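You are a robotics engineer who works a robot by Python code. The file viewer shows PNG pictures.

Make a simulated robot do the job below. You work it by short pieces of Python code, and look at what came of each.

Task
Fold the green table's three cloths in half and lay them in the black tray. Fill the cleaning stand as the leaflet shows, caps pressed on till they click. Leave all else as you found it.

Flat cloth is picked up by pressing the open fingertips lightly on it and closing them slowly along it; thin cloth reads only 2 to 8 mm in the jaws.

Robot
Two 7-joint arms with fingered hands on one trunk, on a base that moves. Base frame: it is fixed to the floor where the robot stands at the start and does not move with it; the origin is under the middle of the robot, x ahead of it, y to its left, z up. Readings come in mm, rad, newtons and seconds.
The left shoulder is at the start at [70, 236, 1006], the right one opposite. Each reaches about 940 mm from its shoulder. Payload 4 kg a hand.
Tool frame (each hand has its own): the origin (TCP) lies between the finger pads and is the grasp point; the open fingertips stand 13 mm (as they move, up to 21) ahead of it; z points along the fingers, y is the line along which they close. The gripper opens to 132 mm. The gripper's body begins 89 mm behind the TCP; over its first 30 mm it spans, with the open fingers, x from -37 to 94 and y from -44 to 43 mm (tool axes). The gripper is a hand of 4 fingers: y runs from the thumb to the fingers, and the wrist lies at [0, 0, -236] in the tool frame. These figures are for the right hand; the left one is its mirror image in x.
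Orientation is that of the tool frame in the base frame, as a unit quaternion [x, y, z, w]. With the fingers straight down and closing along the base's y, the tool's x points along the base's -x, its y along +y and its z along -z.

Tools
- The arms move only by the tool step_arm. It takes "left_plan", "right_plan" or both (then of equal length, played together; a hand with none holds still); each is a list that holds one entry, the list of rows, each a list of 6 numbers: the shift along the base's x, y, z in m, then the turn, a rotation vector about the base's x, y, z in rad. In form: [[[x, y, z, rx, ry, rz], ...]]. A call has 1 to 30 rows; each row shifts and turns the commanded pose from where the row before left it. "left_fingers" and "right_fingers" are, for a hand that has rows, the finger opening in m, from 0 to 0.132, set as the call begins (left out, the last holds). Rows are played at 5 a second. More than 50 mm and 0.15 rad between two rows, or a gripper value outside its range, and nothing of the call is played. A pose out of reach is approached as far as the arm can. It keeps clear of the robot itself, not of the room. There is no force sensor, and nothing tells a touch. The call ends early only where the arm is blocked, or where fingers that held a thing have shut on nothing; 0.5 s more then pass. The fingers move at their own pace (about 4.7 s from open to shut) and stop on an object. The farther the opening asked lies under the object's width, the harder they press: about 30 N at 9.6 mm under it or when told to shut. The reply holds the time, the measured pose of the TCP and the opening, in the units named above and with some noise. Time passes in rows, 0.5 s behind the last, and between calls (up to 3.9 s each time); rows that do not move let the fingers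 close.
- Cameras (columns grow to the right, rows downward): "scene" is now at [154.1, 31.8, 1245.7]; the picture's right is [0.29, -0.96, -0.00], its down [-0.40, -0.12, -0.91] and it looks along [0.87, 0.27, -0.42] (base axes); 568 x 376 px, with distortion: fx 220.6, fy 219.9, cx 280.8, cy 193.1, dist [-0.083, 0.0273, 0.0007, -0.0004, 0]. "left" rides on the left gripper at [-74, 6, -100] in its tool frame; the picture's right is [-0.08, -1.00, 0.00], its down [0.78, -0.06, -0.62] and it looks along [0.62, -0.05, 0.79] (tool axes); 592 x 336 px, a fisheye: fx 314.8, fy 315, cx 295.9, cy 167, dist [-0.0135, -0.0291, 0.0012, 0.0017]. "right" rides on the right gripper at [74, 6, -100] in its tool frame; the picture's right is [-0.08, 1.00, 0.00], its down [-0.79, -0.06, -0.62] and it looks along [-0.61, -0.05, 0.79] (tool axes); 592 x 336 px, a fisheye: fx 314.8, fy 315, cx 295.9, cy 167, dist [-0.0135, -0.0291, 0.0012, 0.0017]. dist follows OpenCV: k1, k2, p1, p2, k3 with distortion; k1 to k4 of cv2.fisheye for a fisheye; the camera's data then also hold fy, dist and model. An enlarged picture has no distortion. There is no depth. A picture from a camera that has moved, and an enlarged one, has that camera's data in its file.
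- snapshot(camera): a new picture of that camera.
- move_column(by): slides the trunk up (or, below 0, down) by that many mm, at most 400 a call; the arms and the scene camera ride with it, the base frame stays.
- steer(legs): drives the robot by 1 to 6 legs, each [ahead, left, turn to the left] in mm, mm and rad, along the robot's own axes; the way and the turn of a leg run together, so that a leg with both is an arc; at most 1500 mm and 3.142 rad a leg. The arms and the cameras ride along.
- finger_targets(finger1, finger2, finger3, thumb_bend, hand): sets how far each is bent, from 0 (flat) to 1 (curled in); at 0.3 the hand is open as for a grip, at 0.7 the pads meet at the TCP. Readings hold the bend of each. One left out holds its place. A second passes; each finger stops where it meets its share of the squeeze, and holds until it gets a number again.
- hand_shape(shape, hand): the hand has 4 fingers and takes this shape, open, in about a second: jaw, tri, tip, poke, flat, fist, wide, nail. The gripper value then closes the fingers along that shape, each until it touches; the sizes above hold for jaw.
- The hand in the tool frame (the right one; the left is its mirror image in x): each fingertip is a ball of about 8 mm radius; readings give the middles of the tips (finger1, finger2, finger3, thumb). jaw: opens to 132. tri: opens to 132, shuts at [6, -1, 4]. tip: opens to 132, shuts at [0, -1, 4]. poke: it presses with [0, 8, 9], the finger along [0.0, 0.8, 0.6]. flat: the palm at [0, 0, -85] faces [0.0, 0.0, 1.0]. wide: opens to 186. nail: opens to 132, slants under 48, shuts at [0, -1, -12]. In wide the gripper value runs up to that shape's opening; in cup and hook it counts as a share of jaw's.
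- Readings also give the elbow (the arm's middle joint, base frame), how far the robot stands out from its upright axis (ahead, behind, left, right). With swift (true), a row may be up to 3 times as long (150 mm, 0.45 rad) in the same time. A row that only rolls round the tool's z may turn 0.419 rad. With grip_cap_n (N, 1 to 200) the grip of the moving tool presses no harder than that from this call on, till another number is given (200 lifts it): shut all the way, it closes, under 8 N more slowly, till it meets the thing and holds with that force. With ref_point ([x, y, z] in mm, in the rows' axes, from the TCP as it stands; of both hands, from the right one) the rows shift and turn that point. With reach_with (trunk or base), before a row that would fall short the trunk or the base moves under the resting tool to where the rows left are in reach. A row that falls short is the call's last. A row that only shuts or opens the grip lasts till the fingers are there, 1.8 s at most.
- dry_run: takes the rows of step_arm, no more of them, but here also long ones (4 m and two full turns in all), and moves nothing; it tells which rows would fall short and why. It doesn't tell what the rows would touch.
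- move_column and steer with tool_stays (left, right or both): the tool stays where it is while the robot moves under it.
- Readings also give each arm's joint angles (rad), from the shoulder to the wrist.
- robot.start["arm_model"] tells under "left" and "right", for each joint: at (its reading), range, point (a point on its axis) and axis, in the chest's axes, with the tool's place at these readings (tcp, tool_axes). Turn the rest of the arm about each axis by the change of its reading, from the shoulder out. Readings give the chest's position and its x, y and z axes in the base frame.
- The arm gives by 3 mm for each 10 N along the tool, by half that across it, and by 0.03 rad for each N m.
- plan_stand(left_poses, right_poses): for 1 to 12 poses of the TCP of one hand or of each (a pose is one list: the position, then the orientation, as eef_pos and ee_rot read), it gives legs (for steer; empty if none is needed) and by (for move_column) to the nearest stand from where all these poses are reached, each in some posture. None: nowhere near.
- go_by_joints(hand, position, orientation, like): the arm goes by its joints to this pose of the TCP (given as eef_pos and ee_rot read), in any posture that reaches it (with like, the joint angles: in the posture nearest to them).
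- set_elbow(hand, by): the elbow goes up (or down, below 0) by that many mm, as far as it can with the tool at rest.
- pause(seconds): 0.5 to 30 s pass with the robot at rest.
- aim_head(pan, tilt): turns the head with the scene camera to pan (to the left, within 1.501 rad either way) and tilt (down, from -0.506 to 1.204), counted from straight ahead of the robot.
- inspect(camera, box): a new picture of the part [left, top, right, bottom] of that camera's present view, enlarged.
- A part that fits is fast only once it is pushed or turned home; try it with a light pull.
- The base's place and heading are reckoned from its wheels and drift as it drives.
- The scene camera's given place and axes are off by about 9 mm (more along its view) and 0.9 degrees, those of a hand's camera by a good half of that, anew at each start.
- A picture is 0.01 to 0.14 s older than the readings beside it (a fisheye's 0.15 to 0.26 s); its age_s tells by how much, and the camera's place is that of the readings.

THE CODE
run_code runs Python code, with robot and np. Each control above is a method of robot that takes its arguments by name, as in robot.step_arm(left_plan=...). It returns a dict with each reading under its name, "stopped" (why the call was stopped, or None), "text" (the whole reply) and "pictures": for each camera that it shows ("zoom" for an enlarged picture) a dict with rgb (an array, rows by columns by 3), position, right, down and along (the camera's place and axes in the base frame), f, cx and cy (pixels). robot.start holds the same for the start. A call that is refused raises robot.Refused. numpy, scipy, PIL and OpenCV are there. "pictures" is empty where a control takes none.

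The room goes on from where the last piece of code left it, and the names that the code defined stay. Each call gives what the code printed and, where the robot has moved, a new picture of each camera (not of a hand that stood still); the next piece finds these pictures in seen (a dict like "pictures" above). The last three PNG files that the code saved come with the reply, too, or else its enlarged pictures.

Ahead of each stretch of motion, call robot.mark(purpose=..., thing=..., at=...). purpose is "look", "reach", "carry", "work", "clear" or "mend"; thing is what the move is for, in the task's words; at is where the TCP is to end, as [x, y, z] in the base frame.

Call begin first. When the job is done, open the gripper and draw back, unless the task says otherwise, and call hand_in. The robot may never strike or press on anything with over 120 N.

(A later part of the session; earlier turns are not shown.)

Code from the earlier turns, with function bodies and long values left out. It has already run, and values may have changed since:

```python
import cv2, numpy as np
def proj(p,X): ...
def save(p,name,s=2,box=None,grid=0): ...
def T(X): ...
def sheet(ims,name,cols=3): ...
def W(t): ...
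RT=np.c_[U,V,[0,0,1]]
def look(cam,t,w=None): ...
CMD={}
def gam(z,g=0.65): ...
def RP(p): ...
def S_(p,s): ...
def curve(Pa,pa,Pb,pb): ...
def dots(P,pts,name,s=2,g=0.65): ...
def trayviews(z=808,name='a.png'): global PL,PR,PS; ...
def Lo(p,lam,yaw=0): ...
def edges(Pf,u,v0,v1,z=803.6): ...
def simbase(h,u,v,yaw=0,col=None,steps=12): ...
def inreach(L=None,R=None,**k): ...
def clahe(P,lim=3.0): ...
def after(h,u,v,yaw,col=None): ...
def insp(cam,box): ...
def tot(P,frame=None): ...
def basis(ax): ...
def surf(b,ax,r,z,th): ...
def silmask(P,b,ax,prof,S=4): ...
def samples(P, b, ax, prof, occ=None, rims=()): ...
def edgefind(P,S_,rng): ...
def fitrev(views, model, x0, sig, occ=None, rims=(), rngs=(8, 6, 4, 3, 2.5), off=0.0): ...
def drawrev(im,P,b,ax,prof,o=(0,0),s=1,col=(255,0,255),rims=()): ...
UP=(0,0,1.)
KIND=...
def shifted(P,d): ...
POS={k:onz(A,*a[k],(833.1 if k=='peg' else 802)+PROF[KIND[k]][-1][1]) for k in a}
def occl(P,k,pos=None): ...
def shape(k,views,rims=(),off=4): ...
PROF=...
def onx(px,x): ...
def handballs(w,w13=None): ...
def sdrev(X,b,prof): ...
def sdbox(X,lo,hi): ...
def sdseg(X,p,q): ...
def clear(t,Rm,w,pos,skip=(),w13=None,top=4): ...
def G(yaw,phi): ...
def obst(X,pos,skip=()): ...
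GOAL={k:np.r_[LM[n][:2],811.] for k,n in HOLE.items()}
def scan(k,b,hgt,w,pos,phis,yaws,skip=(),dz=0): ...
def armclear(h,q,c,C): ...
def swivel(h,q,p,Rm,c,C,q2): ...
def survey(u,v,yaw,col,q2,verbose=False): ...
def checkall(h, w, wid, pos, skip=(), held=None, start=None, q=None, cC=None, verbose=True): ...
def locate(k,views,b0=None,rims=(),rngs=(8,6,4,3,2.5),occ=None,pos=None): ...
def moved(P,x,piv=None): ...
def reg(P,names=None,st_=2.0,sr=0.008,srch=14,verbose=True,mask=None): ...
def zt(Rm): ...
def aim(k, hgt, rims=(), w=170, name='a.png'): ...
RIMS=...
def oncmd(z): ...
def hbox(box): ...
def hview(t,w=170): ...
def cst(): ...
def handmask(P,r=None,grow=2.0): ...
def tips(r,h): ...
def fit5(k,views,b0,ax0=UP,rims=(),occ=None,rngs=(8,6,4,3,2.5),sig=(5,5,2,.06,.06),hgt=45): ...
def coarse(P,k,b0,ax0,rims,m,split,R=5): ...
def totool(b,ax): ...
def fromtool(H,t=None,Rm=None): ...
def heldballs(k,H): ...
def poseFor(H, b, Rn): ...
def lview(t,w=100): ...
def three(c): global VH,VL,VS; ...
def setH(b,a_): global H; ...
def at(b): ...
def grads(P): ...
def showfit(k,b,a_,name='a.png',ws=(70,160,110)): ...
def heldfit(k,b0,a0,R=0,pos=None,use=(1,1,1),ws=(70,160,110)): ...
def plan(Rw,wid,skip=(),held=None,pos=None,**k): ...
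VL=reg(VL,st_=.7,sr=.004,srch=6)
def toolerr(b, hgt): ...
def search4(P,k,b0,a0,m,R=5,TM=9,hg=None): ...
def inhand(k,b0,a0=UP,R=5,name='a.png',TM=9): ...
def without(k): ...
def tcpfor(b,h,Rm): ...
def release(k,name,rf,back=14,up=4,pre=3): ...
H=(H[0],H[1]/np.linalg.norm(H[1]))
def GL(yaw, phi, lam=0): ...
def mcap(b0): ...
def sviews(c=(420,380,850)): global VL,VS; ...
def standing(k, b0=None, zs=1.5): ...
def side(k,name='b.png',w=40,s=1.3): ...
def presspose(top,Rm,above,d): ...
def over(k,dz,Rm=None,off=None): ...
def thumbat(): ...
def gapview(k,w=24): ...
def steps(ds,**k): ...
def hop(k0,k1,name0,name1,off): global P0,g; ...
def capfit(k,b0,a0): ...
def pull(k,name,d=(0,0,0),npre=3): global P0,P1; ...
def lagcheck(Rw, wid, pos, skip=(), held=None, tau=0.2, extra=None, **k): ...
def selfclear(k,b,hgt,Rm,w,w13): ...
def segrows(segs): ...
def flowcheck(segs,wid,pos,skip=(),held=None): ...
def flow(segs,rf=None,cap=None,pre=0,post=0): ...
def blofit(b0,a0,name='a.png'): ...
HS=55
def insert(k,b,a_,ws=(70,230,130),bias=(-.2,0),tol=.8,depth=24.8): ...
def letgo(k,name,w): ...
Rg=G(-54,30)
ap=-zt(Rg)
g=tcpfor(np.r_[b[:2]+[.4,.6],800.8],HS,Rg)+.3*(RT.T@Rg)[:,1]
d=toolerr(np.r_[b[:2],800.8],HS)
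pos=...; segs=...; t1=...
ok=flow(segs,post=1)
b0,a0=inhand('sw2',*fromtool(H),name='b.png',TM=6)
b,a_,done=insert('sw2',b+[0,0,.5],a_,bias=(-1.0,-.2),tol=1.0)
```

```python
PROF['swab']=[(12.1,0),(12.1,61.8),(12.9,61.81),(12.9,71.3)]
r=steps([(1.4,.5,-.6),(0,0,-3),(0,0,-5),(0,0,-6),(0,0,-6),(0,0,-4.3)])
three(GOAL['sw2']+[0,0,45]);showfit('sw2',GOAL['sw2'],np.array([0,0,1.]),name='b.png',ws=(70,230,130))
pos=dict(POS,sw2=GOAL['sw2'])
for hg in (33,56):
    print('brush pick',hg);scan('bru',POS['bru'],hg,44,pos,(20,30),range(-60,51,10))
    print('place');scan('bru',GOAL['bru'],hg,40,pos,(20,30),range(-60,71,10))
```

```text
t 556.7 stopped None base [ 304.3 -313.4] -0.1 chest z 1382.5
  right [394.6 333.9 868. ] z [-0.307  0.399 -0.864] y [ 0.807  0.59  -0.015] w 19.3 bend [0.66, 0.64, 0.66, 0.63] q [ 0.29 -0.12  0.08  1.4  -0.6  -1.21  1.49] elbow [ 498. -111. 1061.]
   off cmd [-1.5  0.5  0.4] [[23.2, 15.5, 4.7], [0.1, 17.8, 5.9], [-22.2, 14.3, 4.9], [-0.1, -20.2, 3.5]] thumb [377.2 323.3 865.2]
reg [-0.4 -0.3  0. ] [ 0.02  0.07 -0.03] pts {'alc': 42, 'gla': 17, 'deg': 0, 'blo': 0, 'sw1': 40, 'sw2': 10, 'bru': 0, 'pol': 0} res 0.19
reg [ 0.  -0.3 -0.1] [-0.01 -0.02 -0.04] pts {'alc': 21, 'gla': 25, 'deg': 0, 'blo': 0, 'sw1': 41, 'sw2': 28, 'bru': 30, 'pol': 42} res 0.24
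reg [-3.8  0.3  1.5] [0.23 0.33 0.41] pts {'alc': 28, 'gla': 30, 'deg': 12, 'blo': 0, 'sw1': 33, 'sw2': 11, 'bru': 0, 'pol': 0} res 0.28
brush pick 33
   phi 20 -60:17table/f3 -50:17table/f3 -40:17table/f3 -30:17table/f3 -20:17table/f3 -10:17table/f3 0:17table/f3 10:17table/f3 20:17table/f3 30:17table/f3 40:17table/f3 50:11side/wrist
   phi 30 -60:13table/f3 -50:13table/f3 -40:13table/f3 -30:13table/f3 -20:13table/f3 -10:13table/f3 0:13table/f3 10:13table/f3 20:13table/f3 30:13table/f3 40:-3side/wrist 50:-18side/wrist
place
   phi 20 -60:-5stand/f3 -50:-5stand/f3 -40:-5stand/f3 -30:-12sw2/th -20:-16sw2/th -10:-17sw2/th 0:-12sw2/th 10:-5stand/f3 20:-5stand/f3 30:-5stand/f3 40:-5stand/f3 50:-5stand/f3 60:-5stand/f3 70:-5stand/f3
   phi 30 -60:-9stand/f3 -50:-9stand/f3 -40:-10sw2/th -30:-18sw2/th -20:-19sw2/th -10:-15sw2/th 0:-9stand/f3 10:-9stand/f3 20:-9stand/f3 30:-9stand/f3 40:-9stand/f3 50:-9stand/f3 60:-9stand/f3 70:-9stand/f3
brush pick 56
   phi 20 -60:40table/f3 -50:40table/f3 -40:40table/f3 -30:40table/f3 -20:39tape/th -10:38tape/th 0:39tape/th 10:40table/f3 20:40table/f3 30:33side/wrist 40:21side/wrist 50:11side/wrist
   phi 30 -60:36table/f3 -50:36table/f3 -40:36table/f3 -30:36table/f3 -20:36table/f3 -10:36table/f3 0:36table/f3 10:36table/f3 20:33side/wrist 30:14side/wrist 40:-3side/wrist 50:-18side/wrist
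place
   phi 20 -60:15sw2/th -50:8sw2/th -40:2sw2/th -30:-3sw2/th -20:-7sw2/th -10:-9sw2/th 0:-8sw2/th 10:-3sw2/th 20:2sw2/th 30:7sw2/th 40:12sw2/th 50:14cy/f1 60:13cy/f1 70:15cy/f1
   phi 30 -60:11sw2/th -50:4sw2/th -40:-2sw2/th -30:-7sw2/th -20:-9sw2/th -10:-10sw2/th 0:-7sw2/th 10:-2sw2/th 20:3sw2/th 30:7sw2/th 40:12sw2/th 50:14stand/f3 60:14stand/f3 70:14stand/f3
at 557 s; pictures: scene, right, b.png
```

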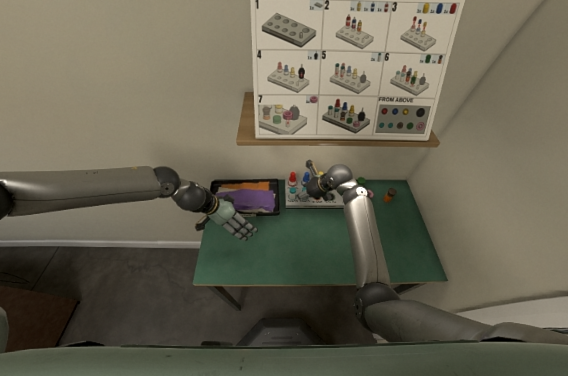

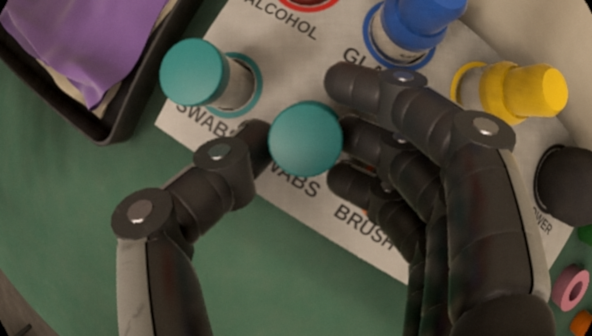

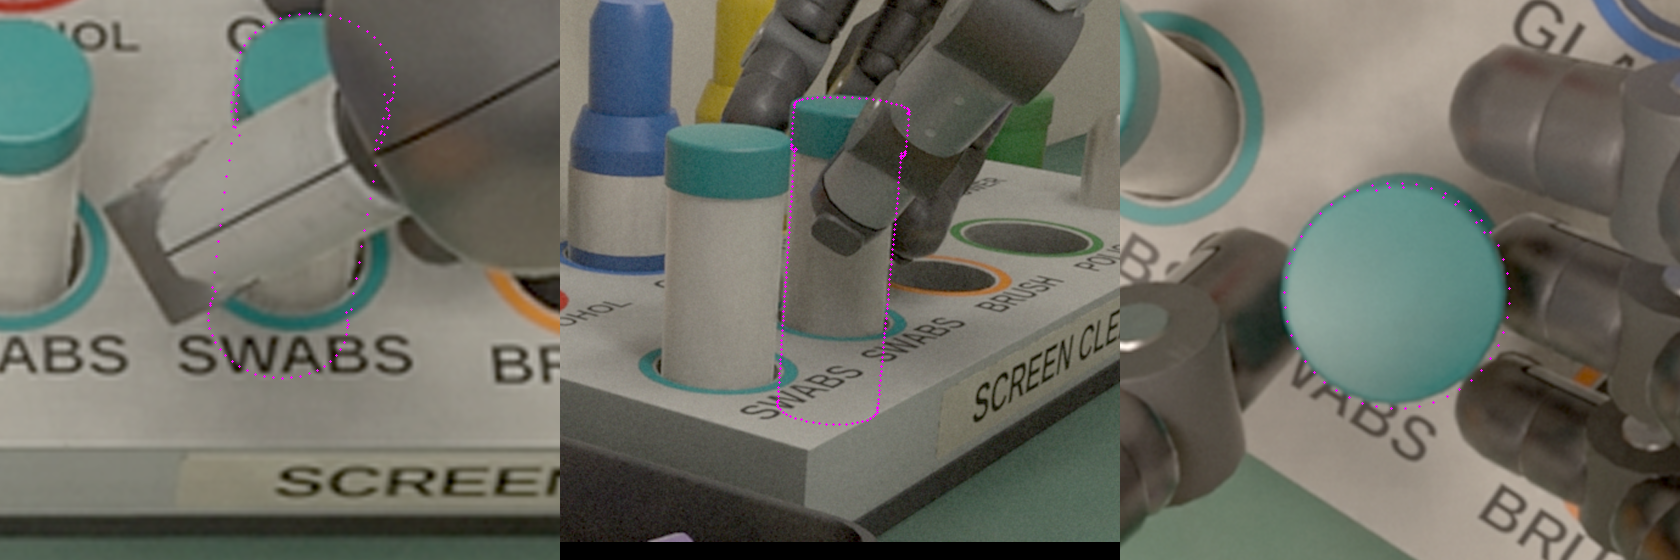

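```python
r=letgo('sw2','swab tube',34)
print('jar pick');scan('pol',POS['pol'],39.5,43,POS,(24,26,28,30),range(-40,41,10))
print('A: jar after brush');scan('pol',GOAL['pol'],39.5,41,dict(POS,bru=GOAL['bru']),(26,),range(-70,71,10),skip=('stand',))
print('A: brush first');scan('bru',GOAL['bru'],56,41,POS,(12,20,30),range(-70,71,10))
print('B: jar first');scan('pol',GOAL['pol'],39.5,41,POS,(26,),range(-70,71,10),skip=('stand',))
print('B: brush after jar');scan('bru',GOAL['bru'],57,41,dict(POS,pol=GOAL['pol']),(8,12,20),range(-70,71,10))
P=tot(look('scene',[700,370,830],60));save(gam(P,.6),'a.png',2)
```

```text
t 558.0 stopped None base [ 304.3 -313.4] -0.1 chest z 1382.4
  right [394.3 334.1 867.4] z [-0.308  0.398 -0.864] y [ 0.807  0.59  -0.016] w 34.0 bend [0.6, 0.59, 0.6, 0.6] q [ 0.3  -0.12  0.07  1.39 -0.6  -1.21  1.49] elbow [ 499. -111. 1062.]
   off cmd [-1.8  0.8 -0.2] [[23.1, 25.0, 4.7], [-0.1, 25.1, 5.1], [-22.4, 24.4, 5.2], [0.4, -27.1, 4.3]] thumb [370.9 320.1 864.3]
jar pick
   phi 24 -40:1back/cam -30:-2back/cam -20:-4back/cam -10:-6back/cam 0:-6back/cam 10:-6back/cam 20:-6back/cam 30:-4back/cam 40:-4back/f1
   phi 26 -40:4tape/f3 -30:2back/cam -20:0back/cam -10:-1back/cam 0:-2back/cam 10:-2back/cam 20:-1back/cam 30:-1back/f1 40:-3back/f1
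   phi 28 -40:3tape/f3 -30:3tape/f3 -20:3tape/f3 -10:3back/cam 0:3back/cam 10:3back/cam 20:2back/f1 30:-0back/f1 40:-2back/f1
   phi 30 -40:3tape/f3 -30:2tape/f3 -20:3tape/f3 -10:5tape/f3 0:7back/cam 10:6back/f1 20:3back/f1 30:-0back/f1 40:-2back/f1
A: jar after brush
   phi 26 -70:3cy/th -60:8bru/th -50:1bru/th -40:-6bru/th -30:-10bru/th -20:-14bru/th -10:-14bru/th 0:-10bru/th 10:-5bru/th 20:2bru/th 30:-3peg/f3 40:-6peg/f3 50:-3peg/f3 60:4peg/f3 70:10blo/f3
A: brush first
   phi 12 -70:13cb/th -60:15cb/th -50:12sw2/th -40:5sw2/th -30:-0sw2/th -20:-6sw2/th -10:-9sw2/th 0:-8sw2/th 10:-5sw2/th 20:0sw2/th 30:6sw2/th 40:12sw2/th 50:11cy/f1 60:11cy/f1 70:14cy/f1
   phi 20 -70:12cb/th -60:15sw2/th -50:8sw2/th -40:2sw2/th -30:-3sw2/th -20:-7sw2/th -10:-10sw2/th 0:-8sw2/th 10:-4sw2/th 20:2sw2/th 30:7sw2/th 40:12sw2/th 50:13cy/f1 60:13cy/f1 70:14cy/f1
   phi 30 -70:11cb/th -60:11sw2/th -50:4sw2/th -40:-2sw2/th -30:-7sw2/th -20:-9sw2/th -10:-10sw2/th 0:-7sw2/th 10:-2sw2/th 20:2sw2/th 30:7sw2/th 40:12sw2/th 50:14stand/f3 60:14stand/f3 70:14stand/f3
B: jar first
   phi 26 -70:3cy/th -60:12cy/th -50:10peg/f1 -40:8peg/f1 -30:9peg/f1 -20:11peg/f1 -10:12peg/f2 0:10peg/f2 10:8peg/f2 20:3peg/f3 30:-3peg/f3 40:-6peg/f3 50:-3peg/f3 60:4peg/f3 70:10blo/f3
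B: brush after jar
   phi 8 -70:12pol/f1 -60:10pol/f1 -50:9pol/f1 -40:7sw2/th -30:1sw2/th -20:-4sw2/th -10:-8sw2/th 0:-8sw2/th 10:-6sw2/th 20:-1sw2/th 30:3pol/f3 40:3pol/f3 50:3pol/f3 60:4pol/f3 70:8pol/f3
   phi 12 -70:14cb/th -60:12pol/f1 -50:11pol/f1 -40:6sw2/th -30:-0sw2/th -20:-5sw2/th -10:-8sw2/th 0:-8sw2/th 10:-5sw2/th 20:0sw2/th 30:2pol/f3 40:1pol/f3 50:2pol/f3 60:3pol/f3 70:7pol/f3
   phi 20 -70:12cb/th -60:15pol/f1 -50:9sw2/th -40:3sw2/th -30:-2sw2/th -20:-7sw2/th -10:-9sw2/th 0:-8sw2/th 10:-4sw2/th 20:1pol/f3 30:-1pol/f3 40:-2pol/f3 50:-1pol/f3 60:2pol/f3 70:6pol/f3
at 558 s; pictures: scene, right, a.png
```

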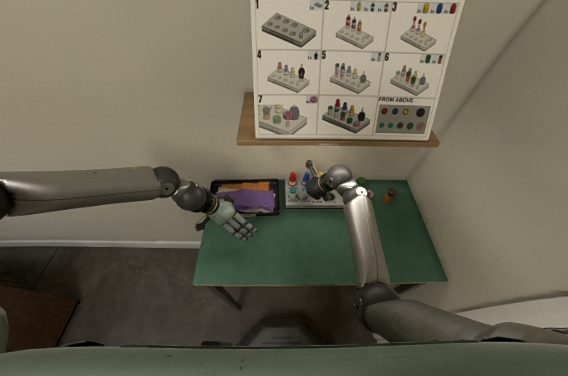

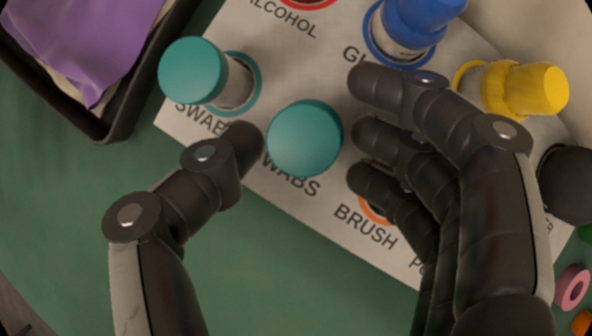

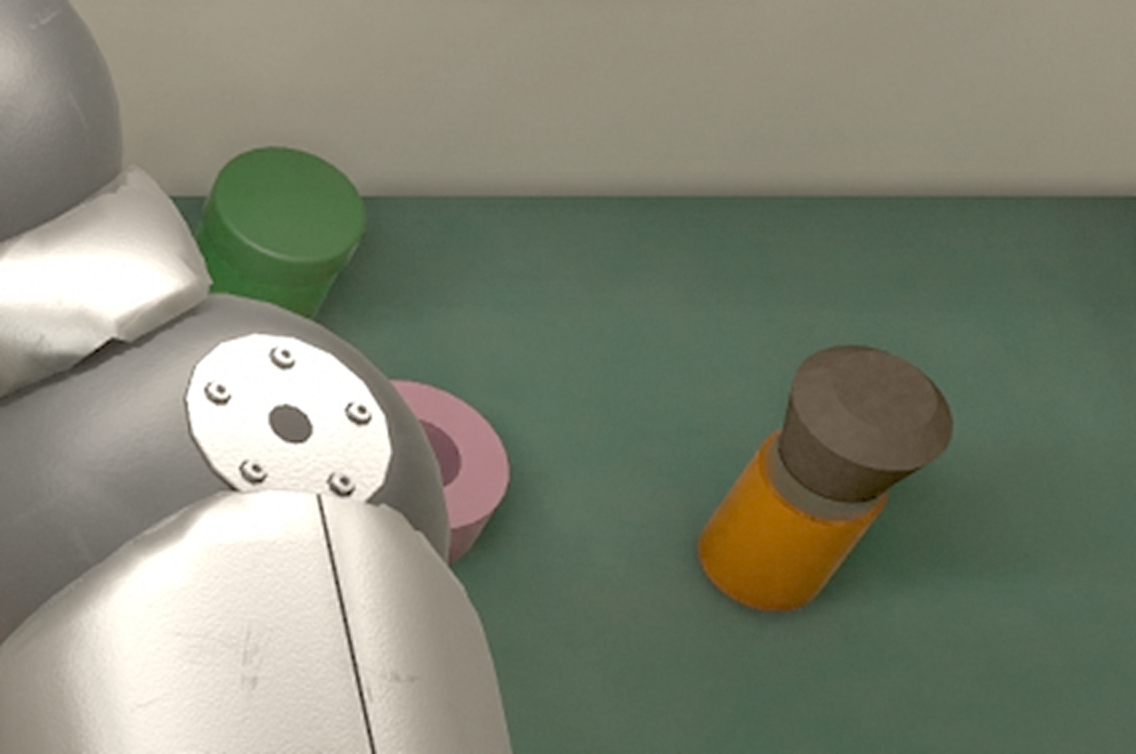

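```python
HP=39
t=T(CMD['right'][0]);Rc=CMD['right'][1];Rg=GL(4,30.5,3);g=tcpfor(POS['pol']+[1.8,-1.8,-1.2],HP,Rg);ap=-zt(Rg)*.6+np.array([0,0,.4]);ap/=np.linalg.norm(ap)
segs=[([(t-18*zt(Rc),Rc),(t-38*zt(Rc)+[6,-4,0],Rc)],dict(n=3)),([(t+[70,-26,38],G(28,30)),((570,330,904),GL(12,31,2)),(g+55*ap+[-8,-8,-2],GL(5,31,3))],dict(vmax=42)),([(g+26*ap,Rg)],dict(n=3))]
ok,cl=flowcheck(segs,34,POS);ok,cl2=flowcheck(segs,44,POS)
checkall('right',[(g,Rg)],44,POS,start=(W(g+26*ap),Rg))
if ok and cl>2.5 and cl2>0:
    robot.mark(purpose='reach',thing='polish jar',at=list(W(g)))
    ok=flow(segs,post=1,rf=44)
    b=aim('pol',40,RIMS['pol'],w=200,name='a.png')
```

```text
right OK shelf gap 84, wall gap 229, err 0.0, margin 0.22 (j2) end [ 0.42  0.15  0.15  1.2  -0.33 -1.08  1.64] marg 0.55 elbow [ 594.  -73. 1082.] j5 [ 649.  203. 1069.]
   13 rows [(2.2, 'sw2', 'th', 0), (10.5, 'stand', 'f3', 0), (12.3, 'pol', 'th', 12), (13.2, 'sw1', 'th', 0), (19.0, 'back', 'cam', 15), (20.3, 'blue', 'f1', 0)] every row is in reach
right OK shelf gap 84, wall gap 229, err 0.0, margin 0.22 (j2) end [ 0.42  0.15  0.15  1.2  -0.33 -1.08  1.64] marg 0.55 elbow [ 594.  -73. 1082.] j5 [ 649.  203. 1069.]
   13 rows [(7.1, 'sw2', 'th', 1), (10.5, 'stand', 'f3', 0), (11.5, 'sw1', 'th', 0), (15.1, 'pol', 'th', 15), (18.0, 'blue', 'f1', 0), (19.0, 'back', 'cam', 15)] every row is in reach
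  clear [(4.6, 'pol', 'f2', [641, 409, 845]), (8.8, 'tape', 'f3', [641, 410, 844]), (10.7, 'back', 'cam', [641, 410, 844]), (14.7, 'stand', 'th', [641, 410, 844]), (19.2, 'table', 'f3', [641, 410, 844])]
at 558 s; pictures: scene
```

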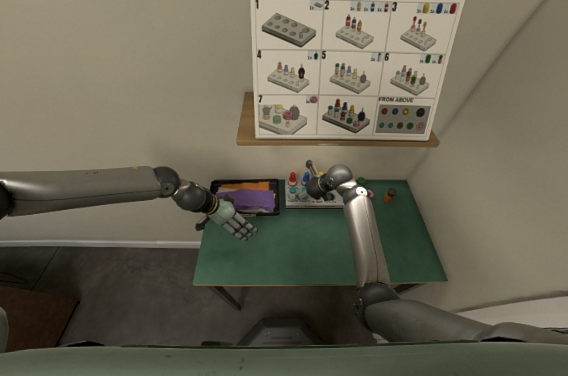

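```python
robot.mark(purpose='reach',thing='polish jar',at=list(W(g)))
ok=flow(segs,post=1,rf=44)
b=aim('pol',40,RIMS['pol'],w=200,name='a.png')
sviews();standing('sw1');standing('sw2');save(gam(VL,.6)[::-1,::-1],'b.png',1.5)
```

```text
t 561.5 stopped None base [ 304.3 -313.4] -0.1 chest z 1383.2
  right [640.3 401.6 868.3] z [ 0.009  0.506 -0.862] y [0.996 0.07  0.051] w 43.5 bend [0.57, 0.57, 0.57, 0.57] q [ 0.41  0.18  0.12  1.21 -0.38 -1.07  1.73] elbow [ 603.  -75. 1083.]
   off cmd [-0.5  0.3  0.1] rot [-0.22  0.06  0.01] [[23.0, 30.3, 5.6], [-0.1, 29.7, 4.9], [-23.0, 30.0, 5.1], [0.3, -31.8, 3.3]]
pol seen at [643.1 411.5 803.3] shift [ 2.1 -2.3  1.3] res 0.46
reg [-0.8 -0.6  0.4] [ 0.03 -0.02  0.04] pts {'alc': 38, 'gla': 41, 'deg': 38, 'blo': 29, 'sw1': 42, 'sw2': 42, 'bru': 60, 'pol': 60} res 0.23
reg [ 0.3  0.  -0.2] [-0.04  0.04 -0.03] pts {'alc': 36, 'gla': 21, 'deg': 0, 'blo': 13, 'sw1': 43, 'sw2': 32, 'bru': 40, 'pol': 57} res 0.24
sw1 top [341.3 335.9 882.6] off [-1.1 -0.3  0.3] tilt [-1.1 -0.3] 0.43
sw2 top [389.7 335.7 882.4] off [-0.7 -0.4  0.1] tilt [-1.8 -1.3] 0.26
at 562 s; pictures: scene, right, a.png, b.png
```

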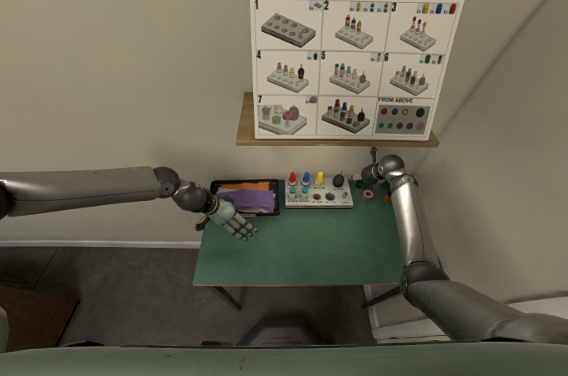

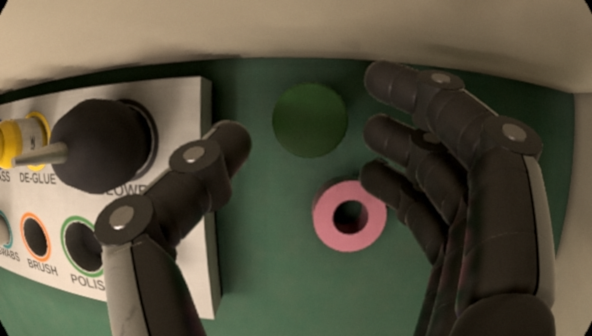

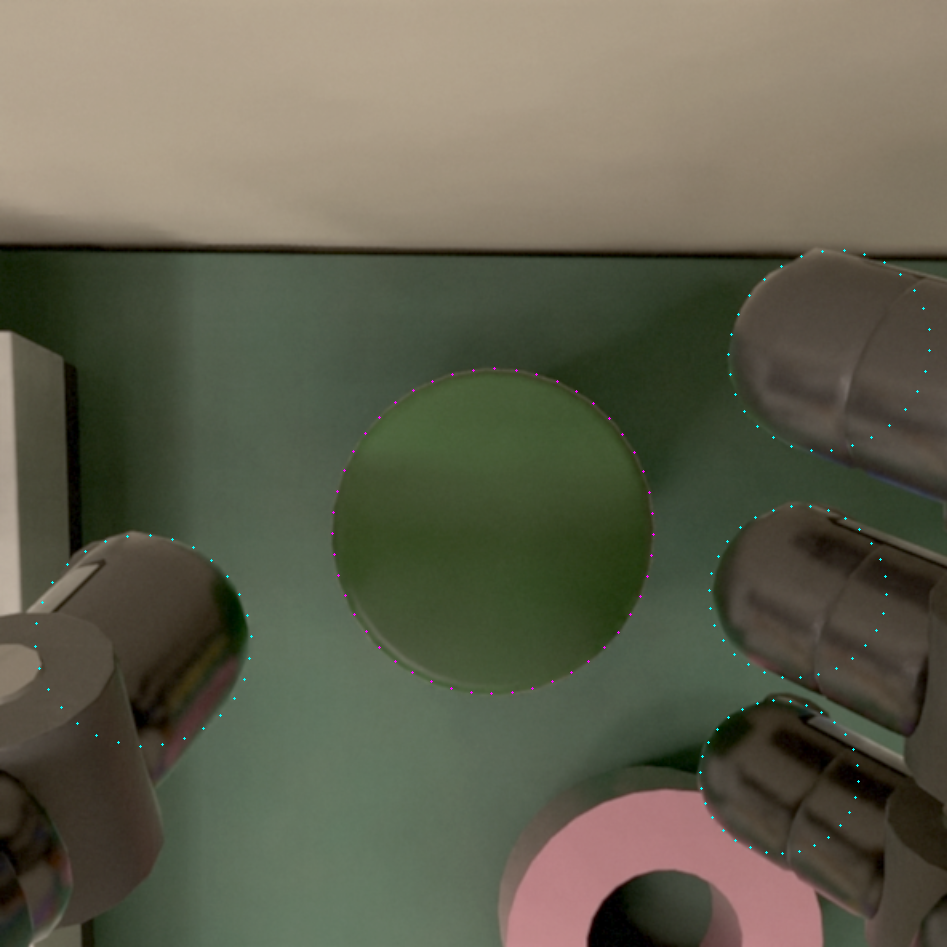

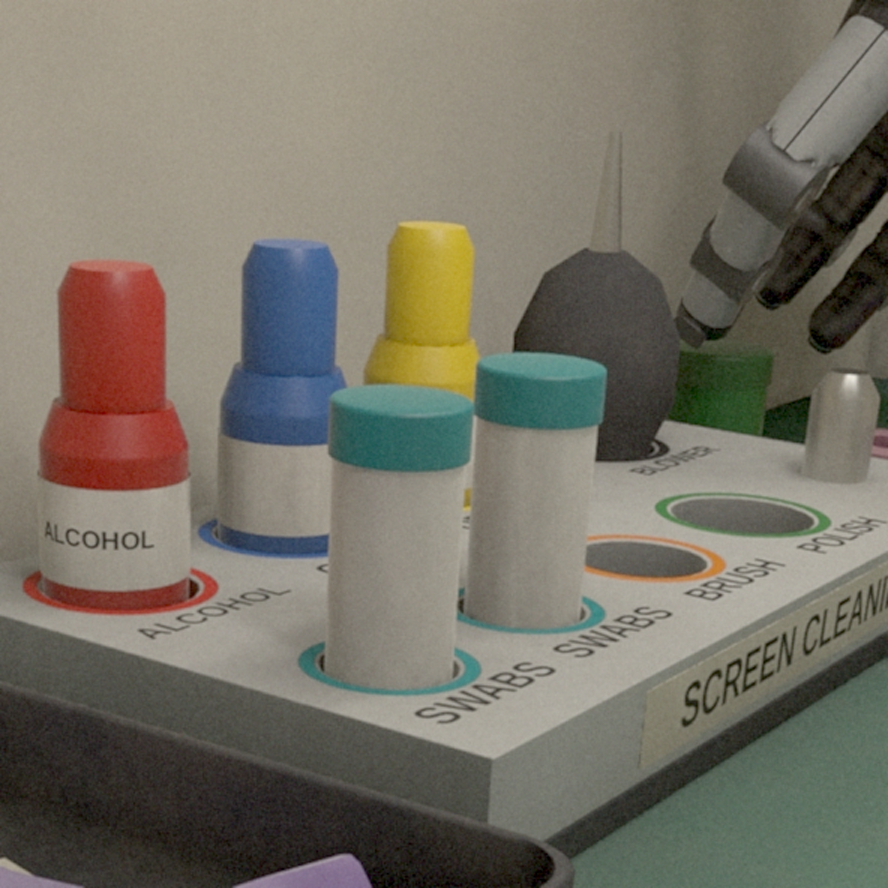

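```python
g=tcpfor(np.r_[b[:2]+[.3,.4],801.],HP,Rg)+.5*(RT.T@Rg)[:,1]
ok=flow([([(g+12*ap,Rg),(g,Rg)],dict(n=4))],post=1)
b=aim('pol',40,RIMS['pol'],w=190,name='a.png');d=toolerr(np.r_[b[:2],801],HP)
P=lview([641,414,840],30);save(gam(P,.5)[::-1,::-1],'b.png',1.5)
```

```text
t 562.8 stopped None base [ 304.3 -313.4] -0.1 chest z 1383.2
  right [640.8 410.2 843.1] z [ 0.009  0.506 -0.862] y [0.996 0.07  0.051] w 43.5 bend [0.57, 0.57, 0.57, 0.57] q [ 0.45  0.18  0.08  1.09 -0.34 -0.99  1.7 ] elbow [ 605.  -66. 1089.]
   off cmd [-1.2  0.7 -0.7] rot [-0.22  0.06  0.01] [[23.0, 30.3, 5.6], [-0.1, 29.7, 4.9], [-23.0, 30.0, 5.1], [0.3, -31.8, 3.3]]
pol seen at [643.6 412.4 802.6] shift [ 2.6 -1.4  0.6] res 0.23
needed shift [-0.33  0.52 -0.03] along closing line -0.30
at 563 s; pictures: scene, right, a.png, b.png
```

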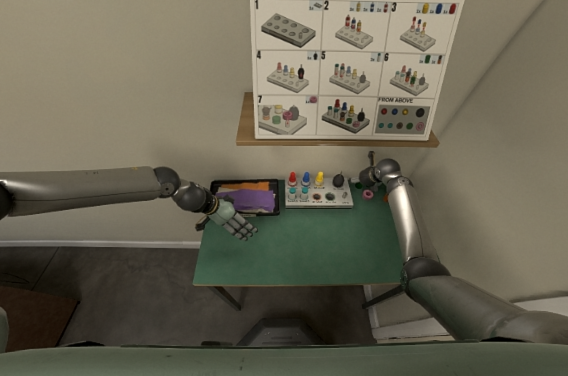

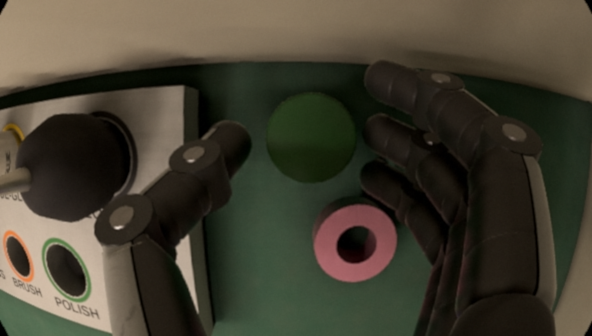

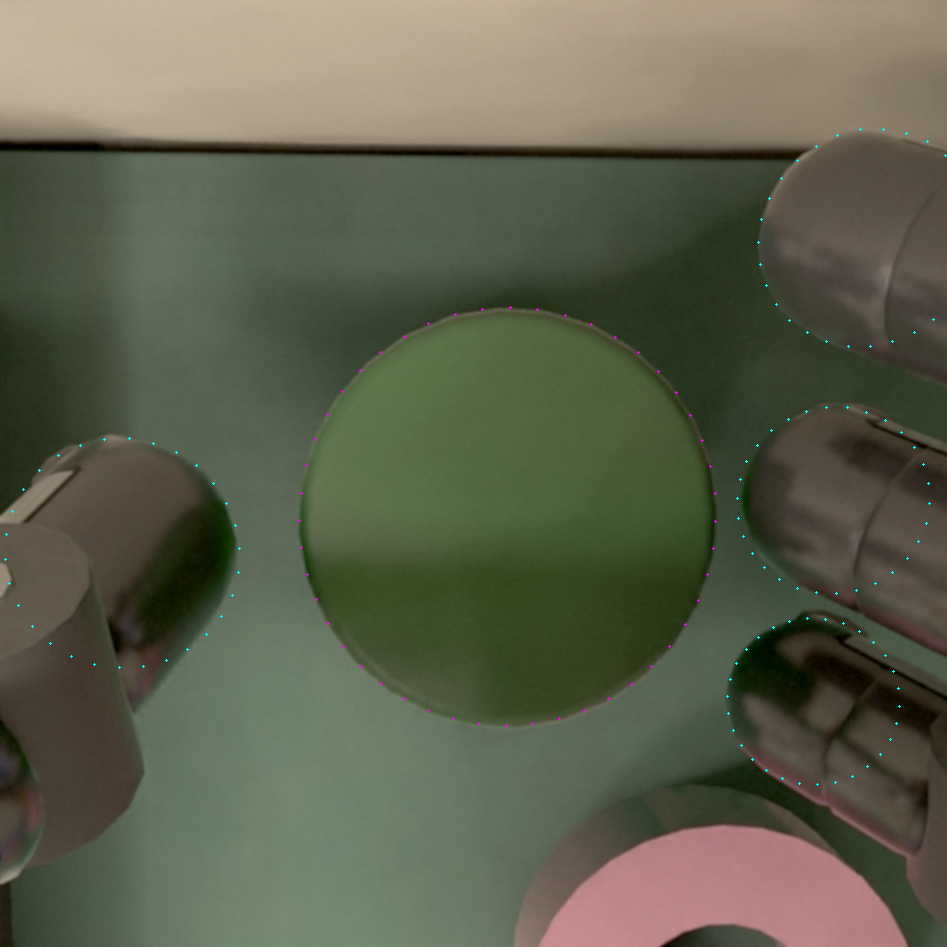

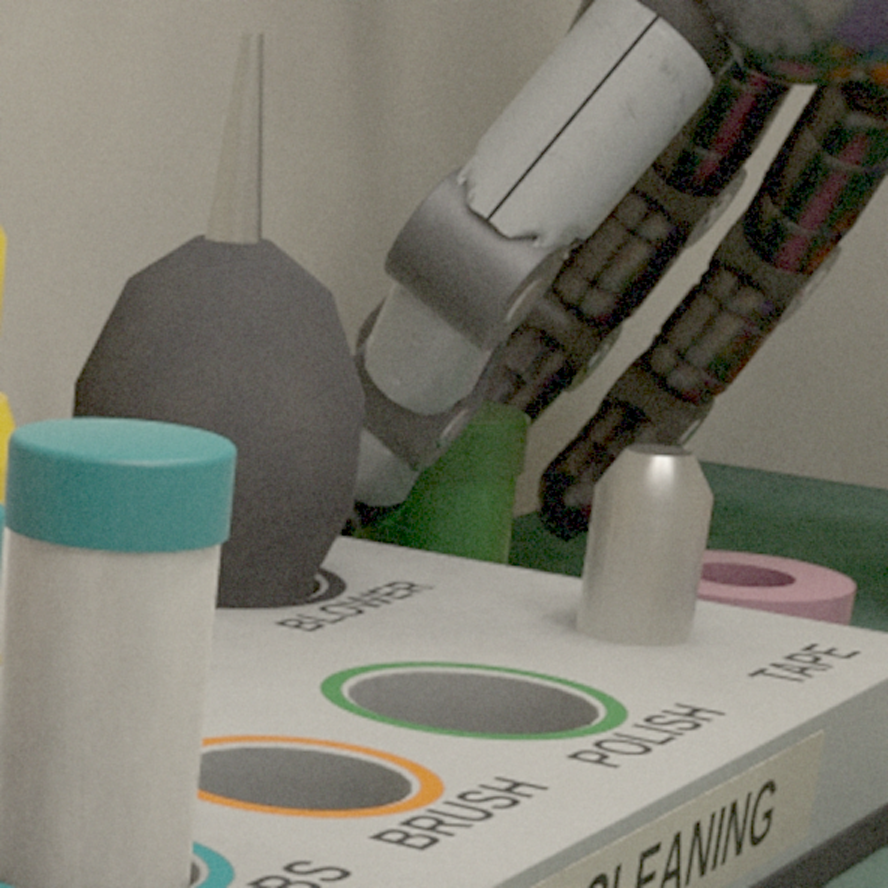

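```python
r=steps([(-.2,.5,1.5),(0,0,0),(0,0,0),(0,0,0)],right_fingers=.029,grip_cap_n=18)
bb,ax=inhand('pol',np.r_[b[:2],802.],TM=6,name='c.png');top=bb+43*ax;print(top)
setH(np.r_[top[:2]*.8+b[:2]*.2,801.2],UP);pos=without('pol')
t1,R1=poseFor(H,GOAL['pol']+[2.8,-.8,27],GL(2,30.5,3))
Rw=[poseFor(H,(643,410,822),GL(4,30.5,3)),poseFor(H,(632,392,858),GL(4,31,3)),poseFor(H,(592,350,872),GL(3,31,3)),poseFor(H,(530,332,872),GL(2,31,3)),poseFor(H,(503,334,858),GL(2,30.5,3)),(t1,R1)]
segs=[(Rw[:1],dict(n=2)),(Rw[1:5],dict(vmax=30)),(Rw[5:],dict(n=3))]
ok,cl=flowcheck(segs,30,pos,skip=('table',),held=heldballs('pol',H))
```

```text
t 564.1 stopped None base [ 304.3 -313.4] -0.1 chest z 1383.2
  right [640.9 410.6 844.9] z [ 0.009  0.506 -0.862] y [0.996 0.07  0.051] w 29.0 bend [0.64, 0.59, 0.63, 0.61] q [ 0.45  0.18  0.08  1.1  -0.34 -0.99  1.7 ] elbow [ 605.  -66. 1089.]
   off cmd [-1.   0.6 -0.4] [[23.1, 18.9, 3.8], [-1.1, 26.1, 6.8], [-22.9, 17.6, 4.4], [0.2, -22.2, 2.4]] thumb [618.8 410.4 841.8]
pol in hand [644.6 412.1 803.6] tilt [ 0.3 -0.1] 0.21
[644.85  412.047 846.576]
right OK shelf gap 71, wall gap 225, err 0.1, margin 0.51 (j2) end [ 0.24  0.17 -0.27  1.56 -0.15 -1.24  1.97] marg 0.57 elbow [ 590. -131. 1056.] j5 [ 521.  142. 1075.]
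   13 rows [(4.9, 'stand', 'held', 15), (7.9, 'peg', 'held', 8), (9.0, 'tape', 'f3', 0), (10.3, 'back', 'cam', 0), (13.9, 'shelf', 'wrist', 5), (25.9, 'blo', 'th', 0)] every row is in reach
at 564 s; pictures: scene, right, c.png
```

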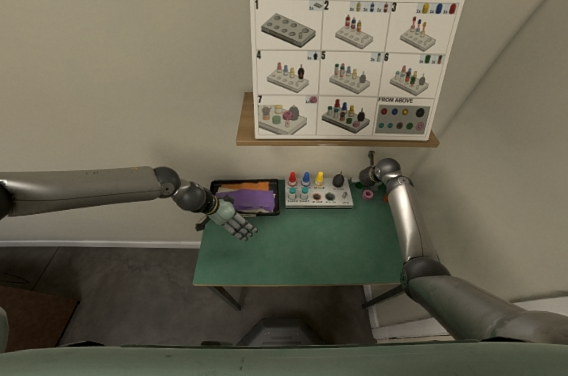

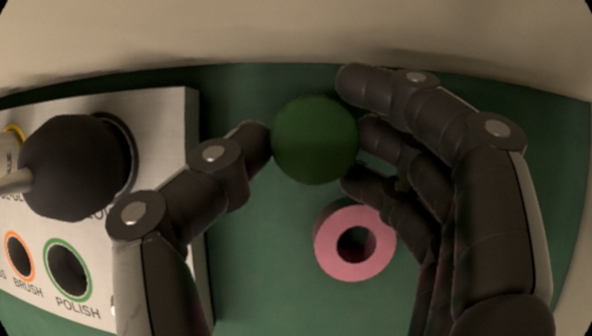

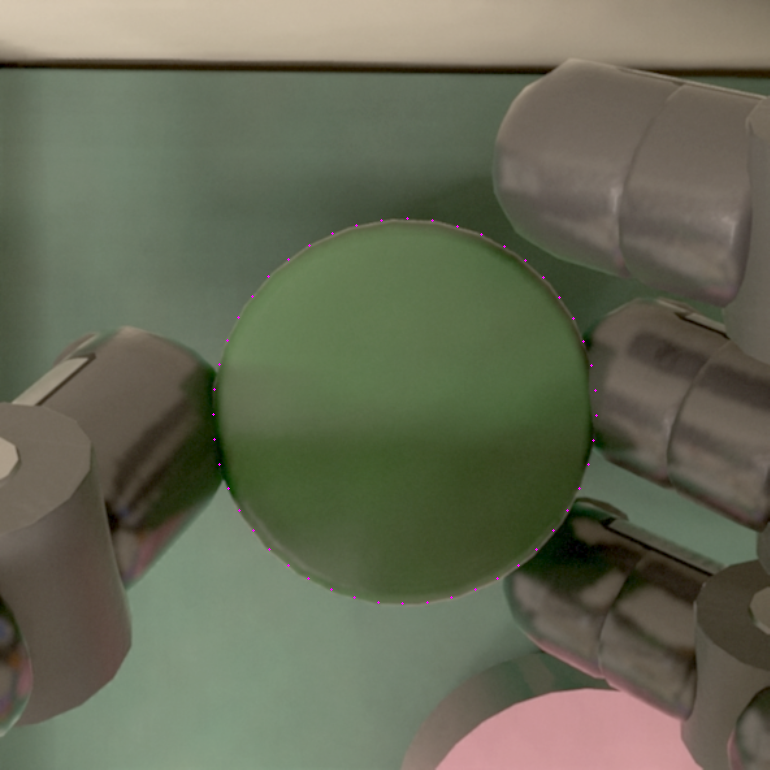

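```python
robot.mark(purpose='carry',thing='polish jar',at=list(W(t1-[0,0,27])))
ok=flow(segs,post=1)
three(GOAL['pol']+[0,0,40]);b0,a0=inhand('pol',*fromtool(H),name='b.png',TM=6);b,a_=heldfit('pol',b0+VH['_x'][:3],a0,R=4,pos=pos,ws=(70,120,130))
```

```text
t 567.3 stopped None base [ 304.3 -313.4] -0.1 chest z 1383.0
  right [494.6 333.9 881.5] z [ 0.027  0.512 -0.859] y [0.998 0.037 0.053] w 29.2 bend [0.62, 0.6, 0.62, 0.61] q [ 0.23  0.17 -0.27  1.58 -0.13 -1.24  1.94] elbow [ 588. -135. 1055.]
   off cmd [-1.7  0.7 -0.6] rot [ 0.2  -0.06  0.13] [[23.6, 21.0, 4.8], [0.2, 25.3, 5.5], [-23.5, 21.4, 4.8], [-0.7, -25.8, 3.5]]
reg [-0.3 -0.1  0.4] [-0.01 -0.    0.08] pts {'alc': 41, 'gla': 42, 'deg': 27, 'blo': 0, 'sw1': 43, 'sw2': 43, 'bru': 59, 'pol': 9} res 0.27
reg [ 0.6 -0.2 -0.2] [-0.08 -0.03 -0.03] pts {'alc': 0, 'gla': 5, 'deg': 0, 'blo': 6, 'sw1': 43, 'sw2': 32, 'bru': 44, 'pol': 15} res 0.27
reg [-3.4  0.2  0.2] [0.15 0.08 0.62] pts {'alc': 0, 'gla': 30, 'deg': 35, 'blo': 14, 'sw1': 0, 'sw2': 37, 'bru': 29, 'pol': 0} res 0.28
pol in hand [497.9 335.5 838.8] tilt [-0.4 -0.2] 0.24
pol base [493.4 336.7 840. ] tilt [ 0.6 -0.8] off goal [-2.9  0.6 29. ] [99, 50]
at 567 s; pictures: scene, right, b.png, a.png
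```

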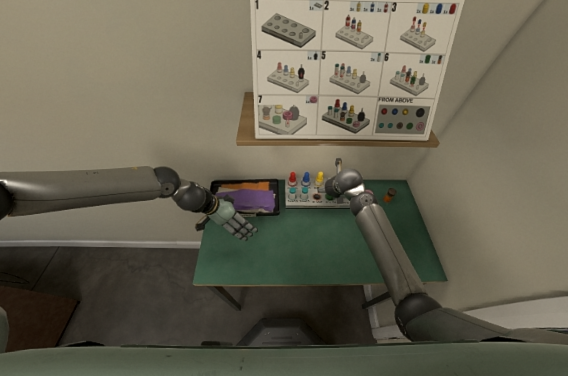

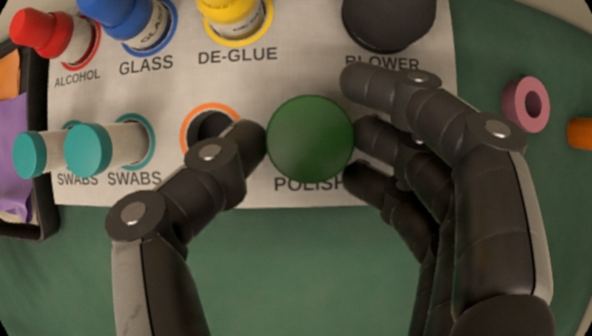

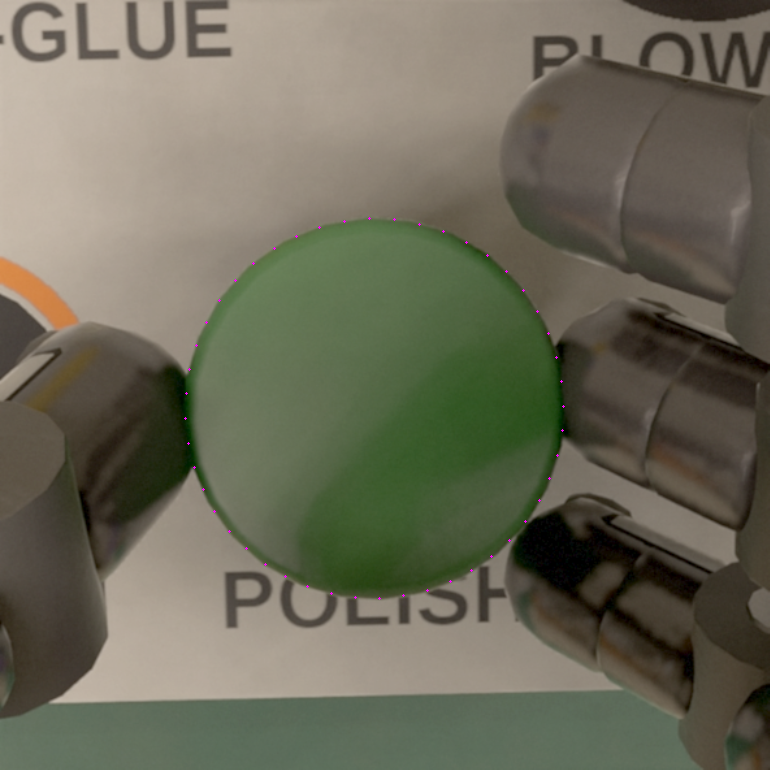

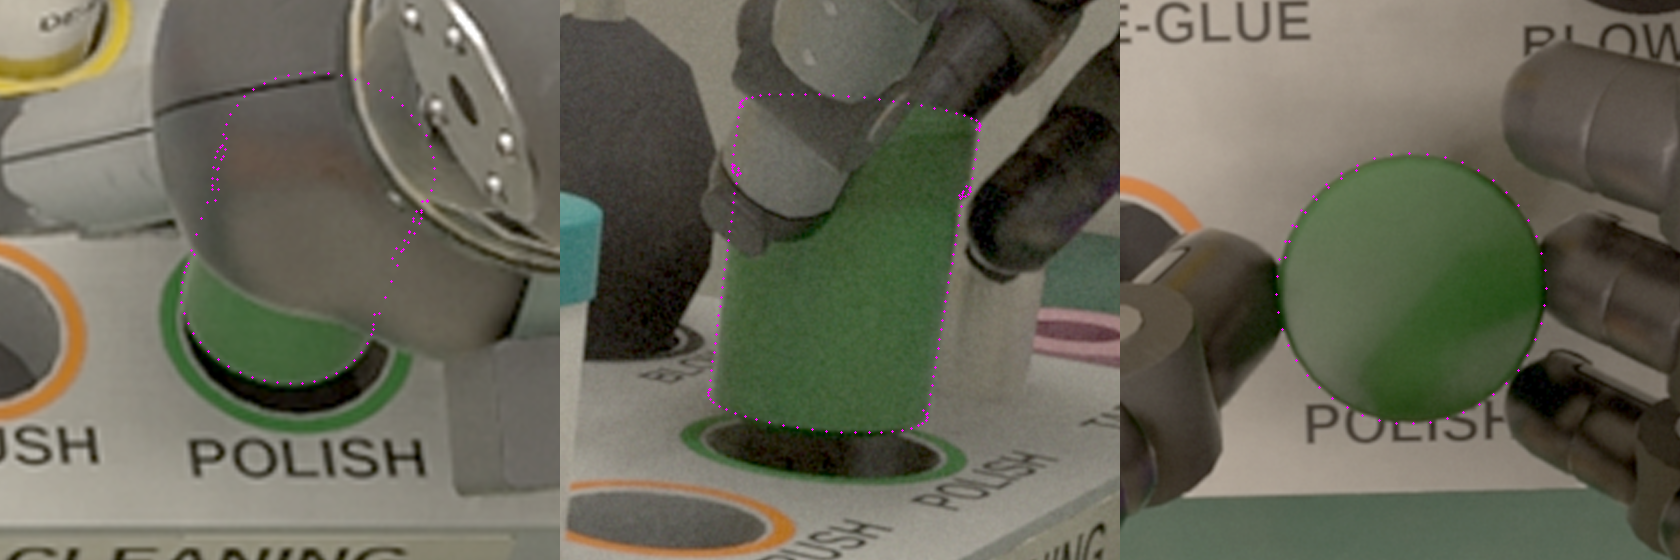

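```python
a_=a_*[.5,.5,1];a_/=np.linalg.norm(a_);setH(b,a_)
ok=flow([([at(GOAL['pol']+[-.4,0,24.6])],dict(n=2))],post=1)
three(GOAL['pol']+[0,0,40]);b,a_=heldfit('pol',*fromtool(H),R=1.5,pos=pos,ws=(70,120,130))
```

```text
t 568.0 stopped None base [ 304.3 -313.4] -0.1 chest z 1383.0
  right [497.4 334.2 878.1] z [ 0.028  0.504 -0.863] y [0.998 0.037 0.054] w 29.2 bend [0.62, 0.6, 0.62, 0.61] q [ 0.23  0.16 -0.26  1.56 -0.14 -1.24  1.94] elbow [ 587. -134. 1055.]
   off cmd [-1.2  1.4  0.4] rot [0.08 0.22 0.11] [[23.6, 21.0, 4.8], [0.2, 25.3, 5.5], [-23.5, 21.4, 4.8], [-0.7, -25.8, 3.5]]
reg [-0.4 -0.5  0.6] [-0.   -0.02  0.09] pts {'alc': 41, 'gla': 42, 'deg': 32, 'blo': 0, 'sw1': 43, 'sw2': 43, 'bru': 55, 'pol': 11} res 0.22
reg [ 0.5 -0.2 -0.2] [-0.06 -0.05 -0.04] pts {'alc': 0, 'gla': 5, 'deg': 0, 'blo': 6, 'sw1': 43, 'sw2': 33, 'bru': 41, 'pol': 11} res 0.26
reg [-4.1  0.3  2. ] [0.23 0.28 0.66] pts {'alc': 0, 'gla': 28, 'deg': 35, 'blo': 16, 'sw1': 0, 'sw2': 37, 'bru': 30, 'pol': 3} res 0.29
pol base [493.7 335.7 836.8] tilt [1.4 0.8] off goal [-2.6 -0.3 25.8] [10, 106, 48]
at 568 s; pictures: scene, right, a.png
```

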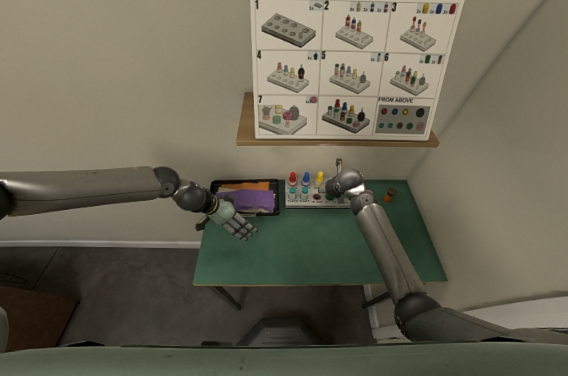

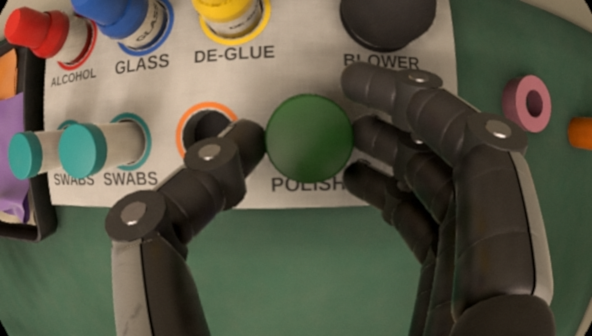

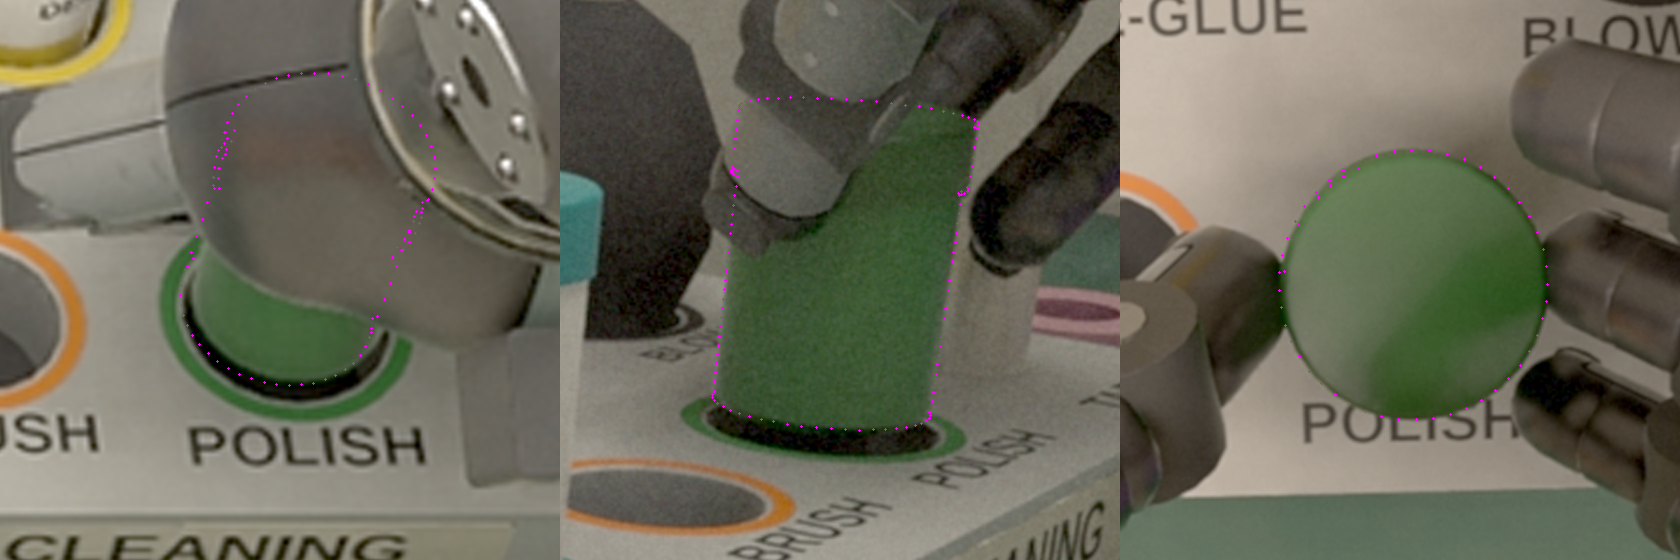

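```python
def zoomfit(k,hyps,P=None,s=7,box=(50,40,38),zc=12,name='a.png'):
    P=P or VS;u,v=proj(P,hyps[0][0]+[0,0,zc])[0].astype(int);ims=[]
    for bb_,aa_ in hyps:
        im=cv2.resize(gam(P,.55),None,fx=s,fy=s,interpolation=cv2.INTER_CUBIC);drawrev(im,P,bb_,aa_,PROF[KIND[k]],s=s,rims=RIMS[KIND[k]] if P is VH else ())
        im=im[(v-box[0])*s:(v+box[1])*s,(u-box[2])*s:(u+box[2])*s];ims.append(im[::-1,::-1] if P is VL else im)
    sheet(ims,name,len(ims))
U=np.array([0,0,1.]);hy=[(np.array([495.7,336.8,836.5]),U),(np.array([496.4,336.0,836.5]),U)]
zoomfit('pol',hy,box=(25,35,42));zoomfit('pol',hy,P=VL,s=6,box=(45,50,50),name='b.png')
```

```text
at 568 s; pictures: a.png, b.png
```

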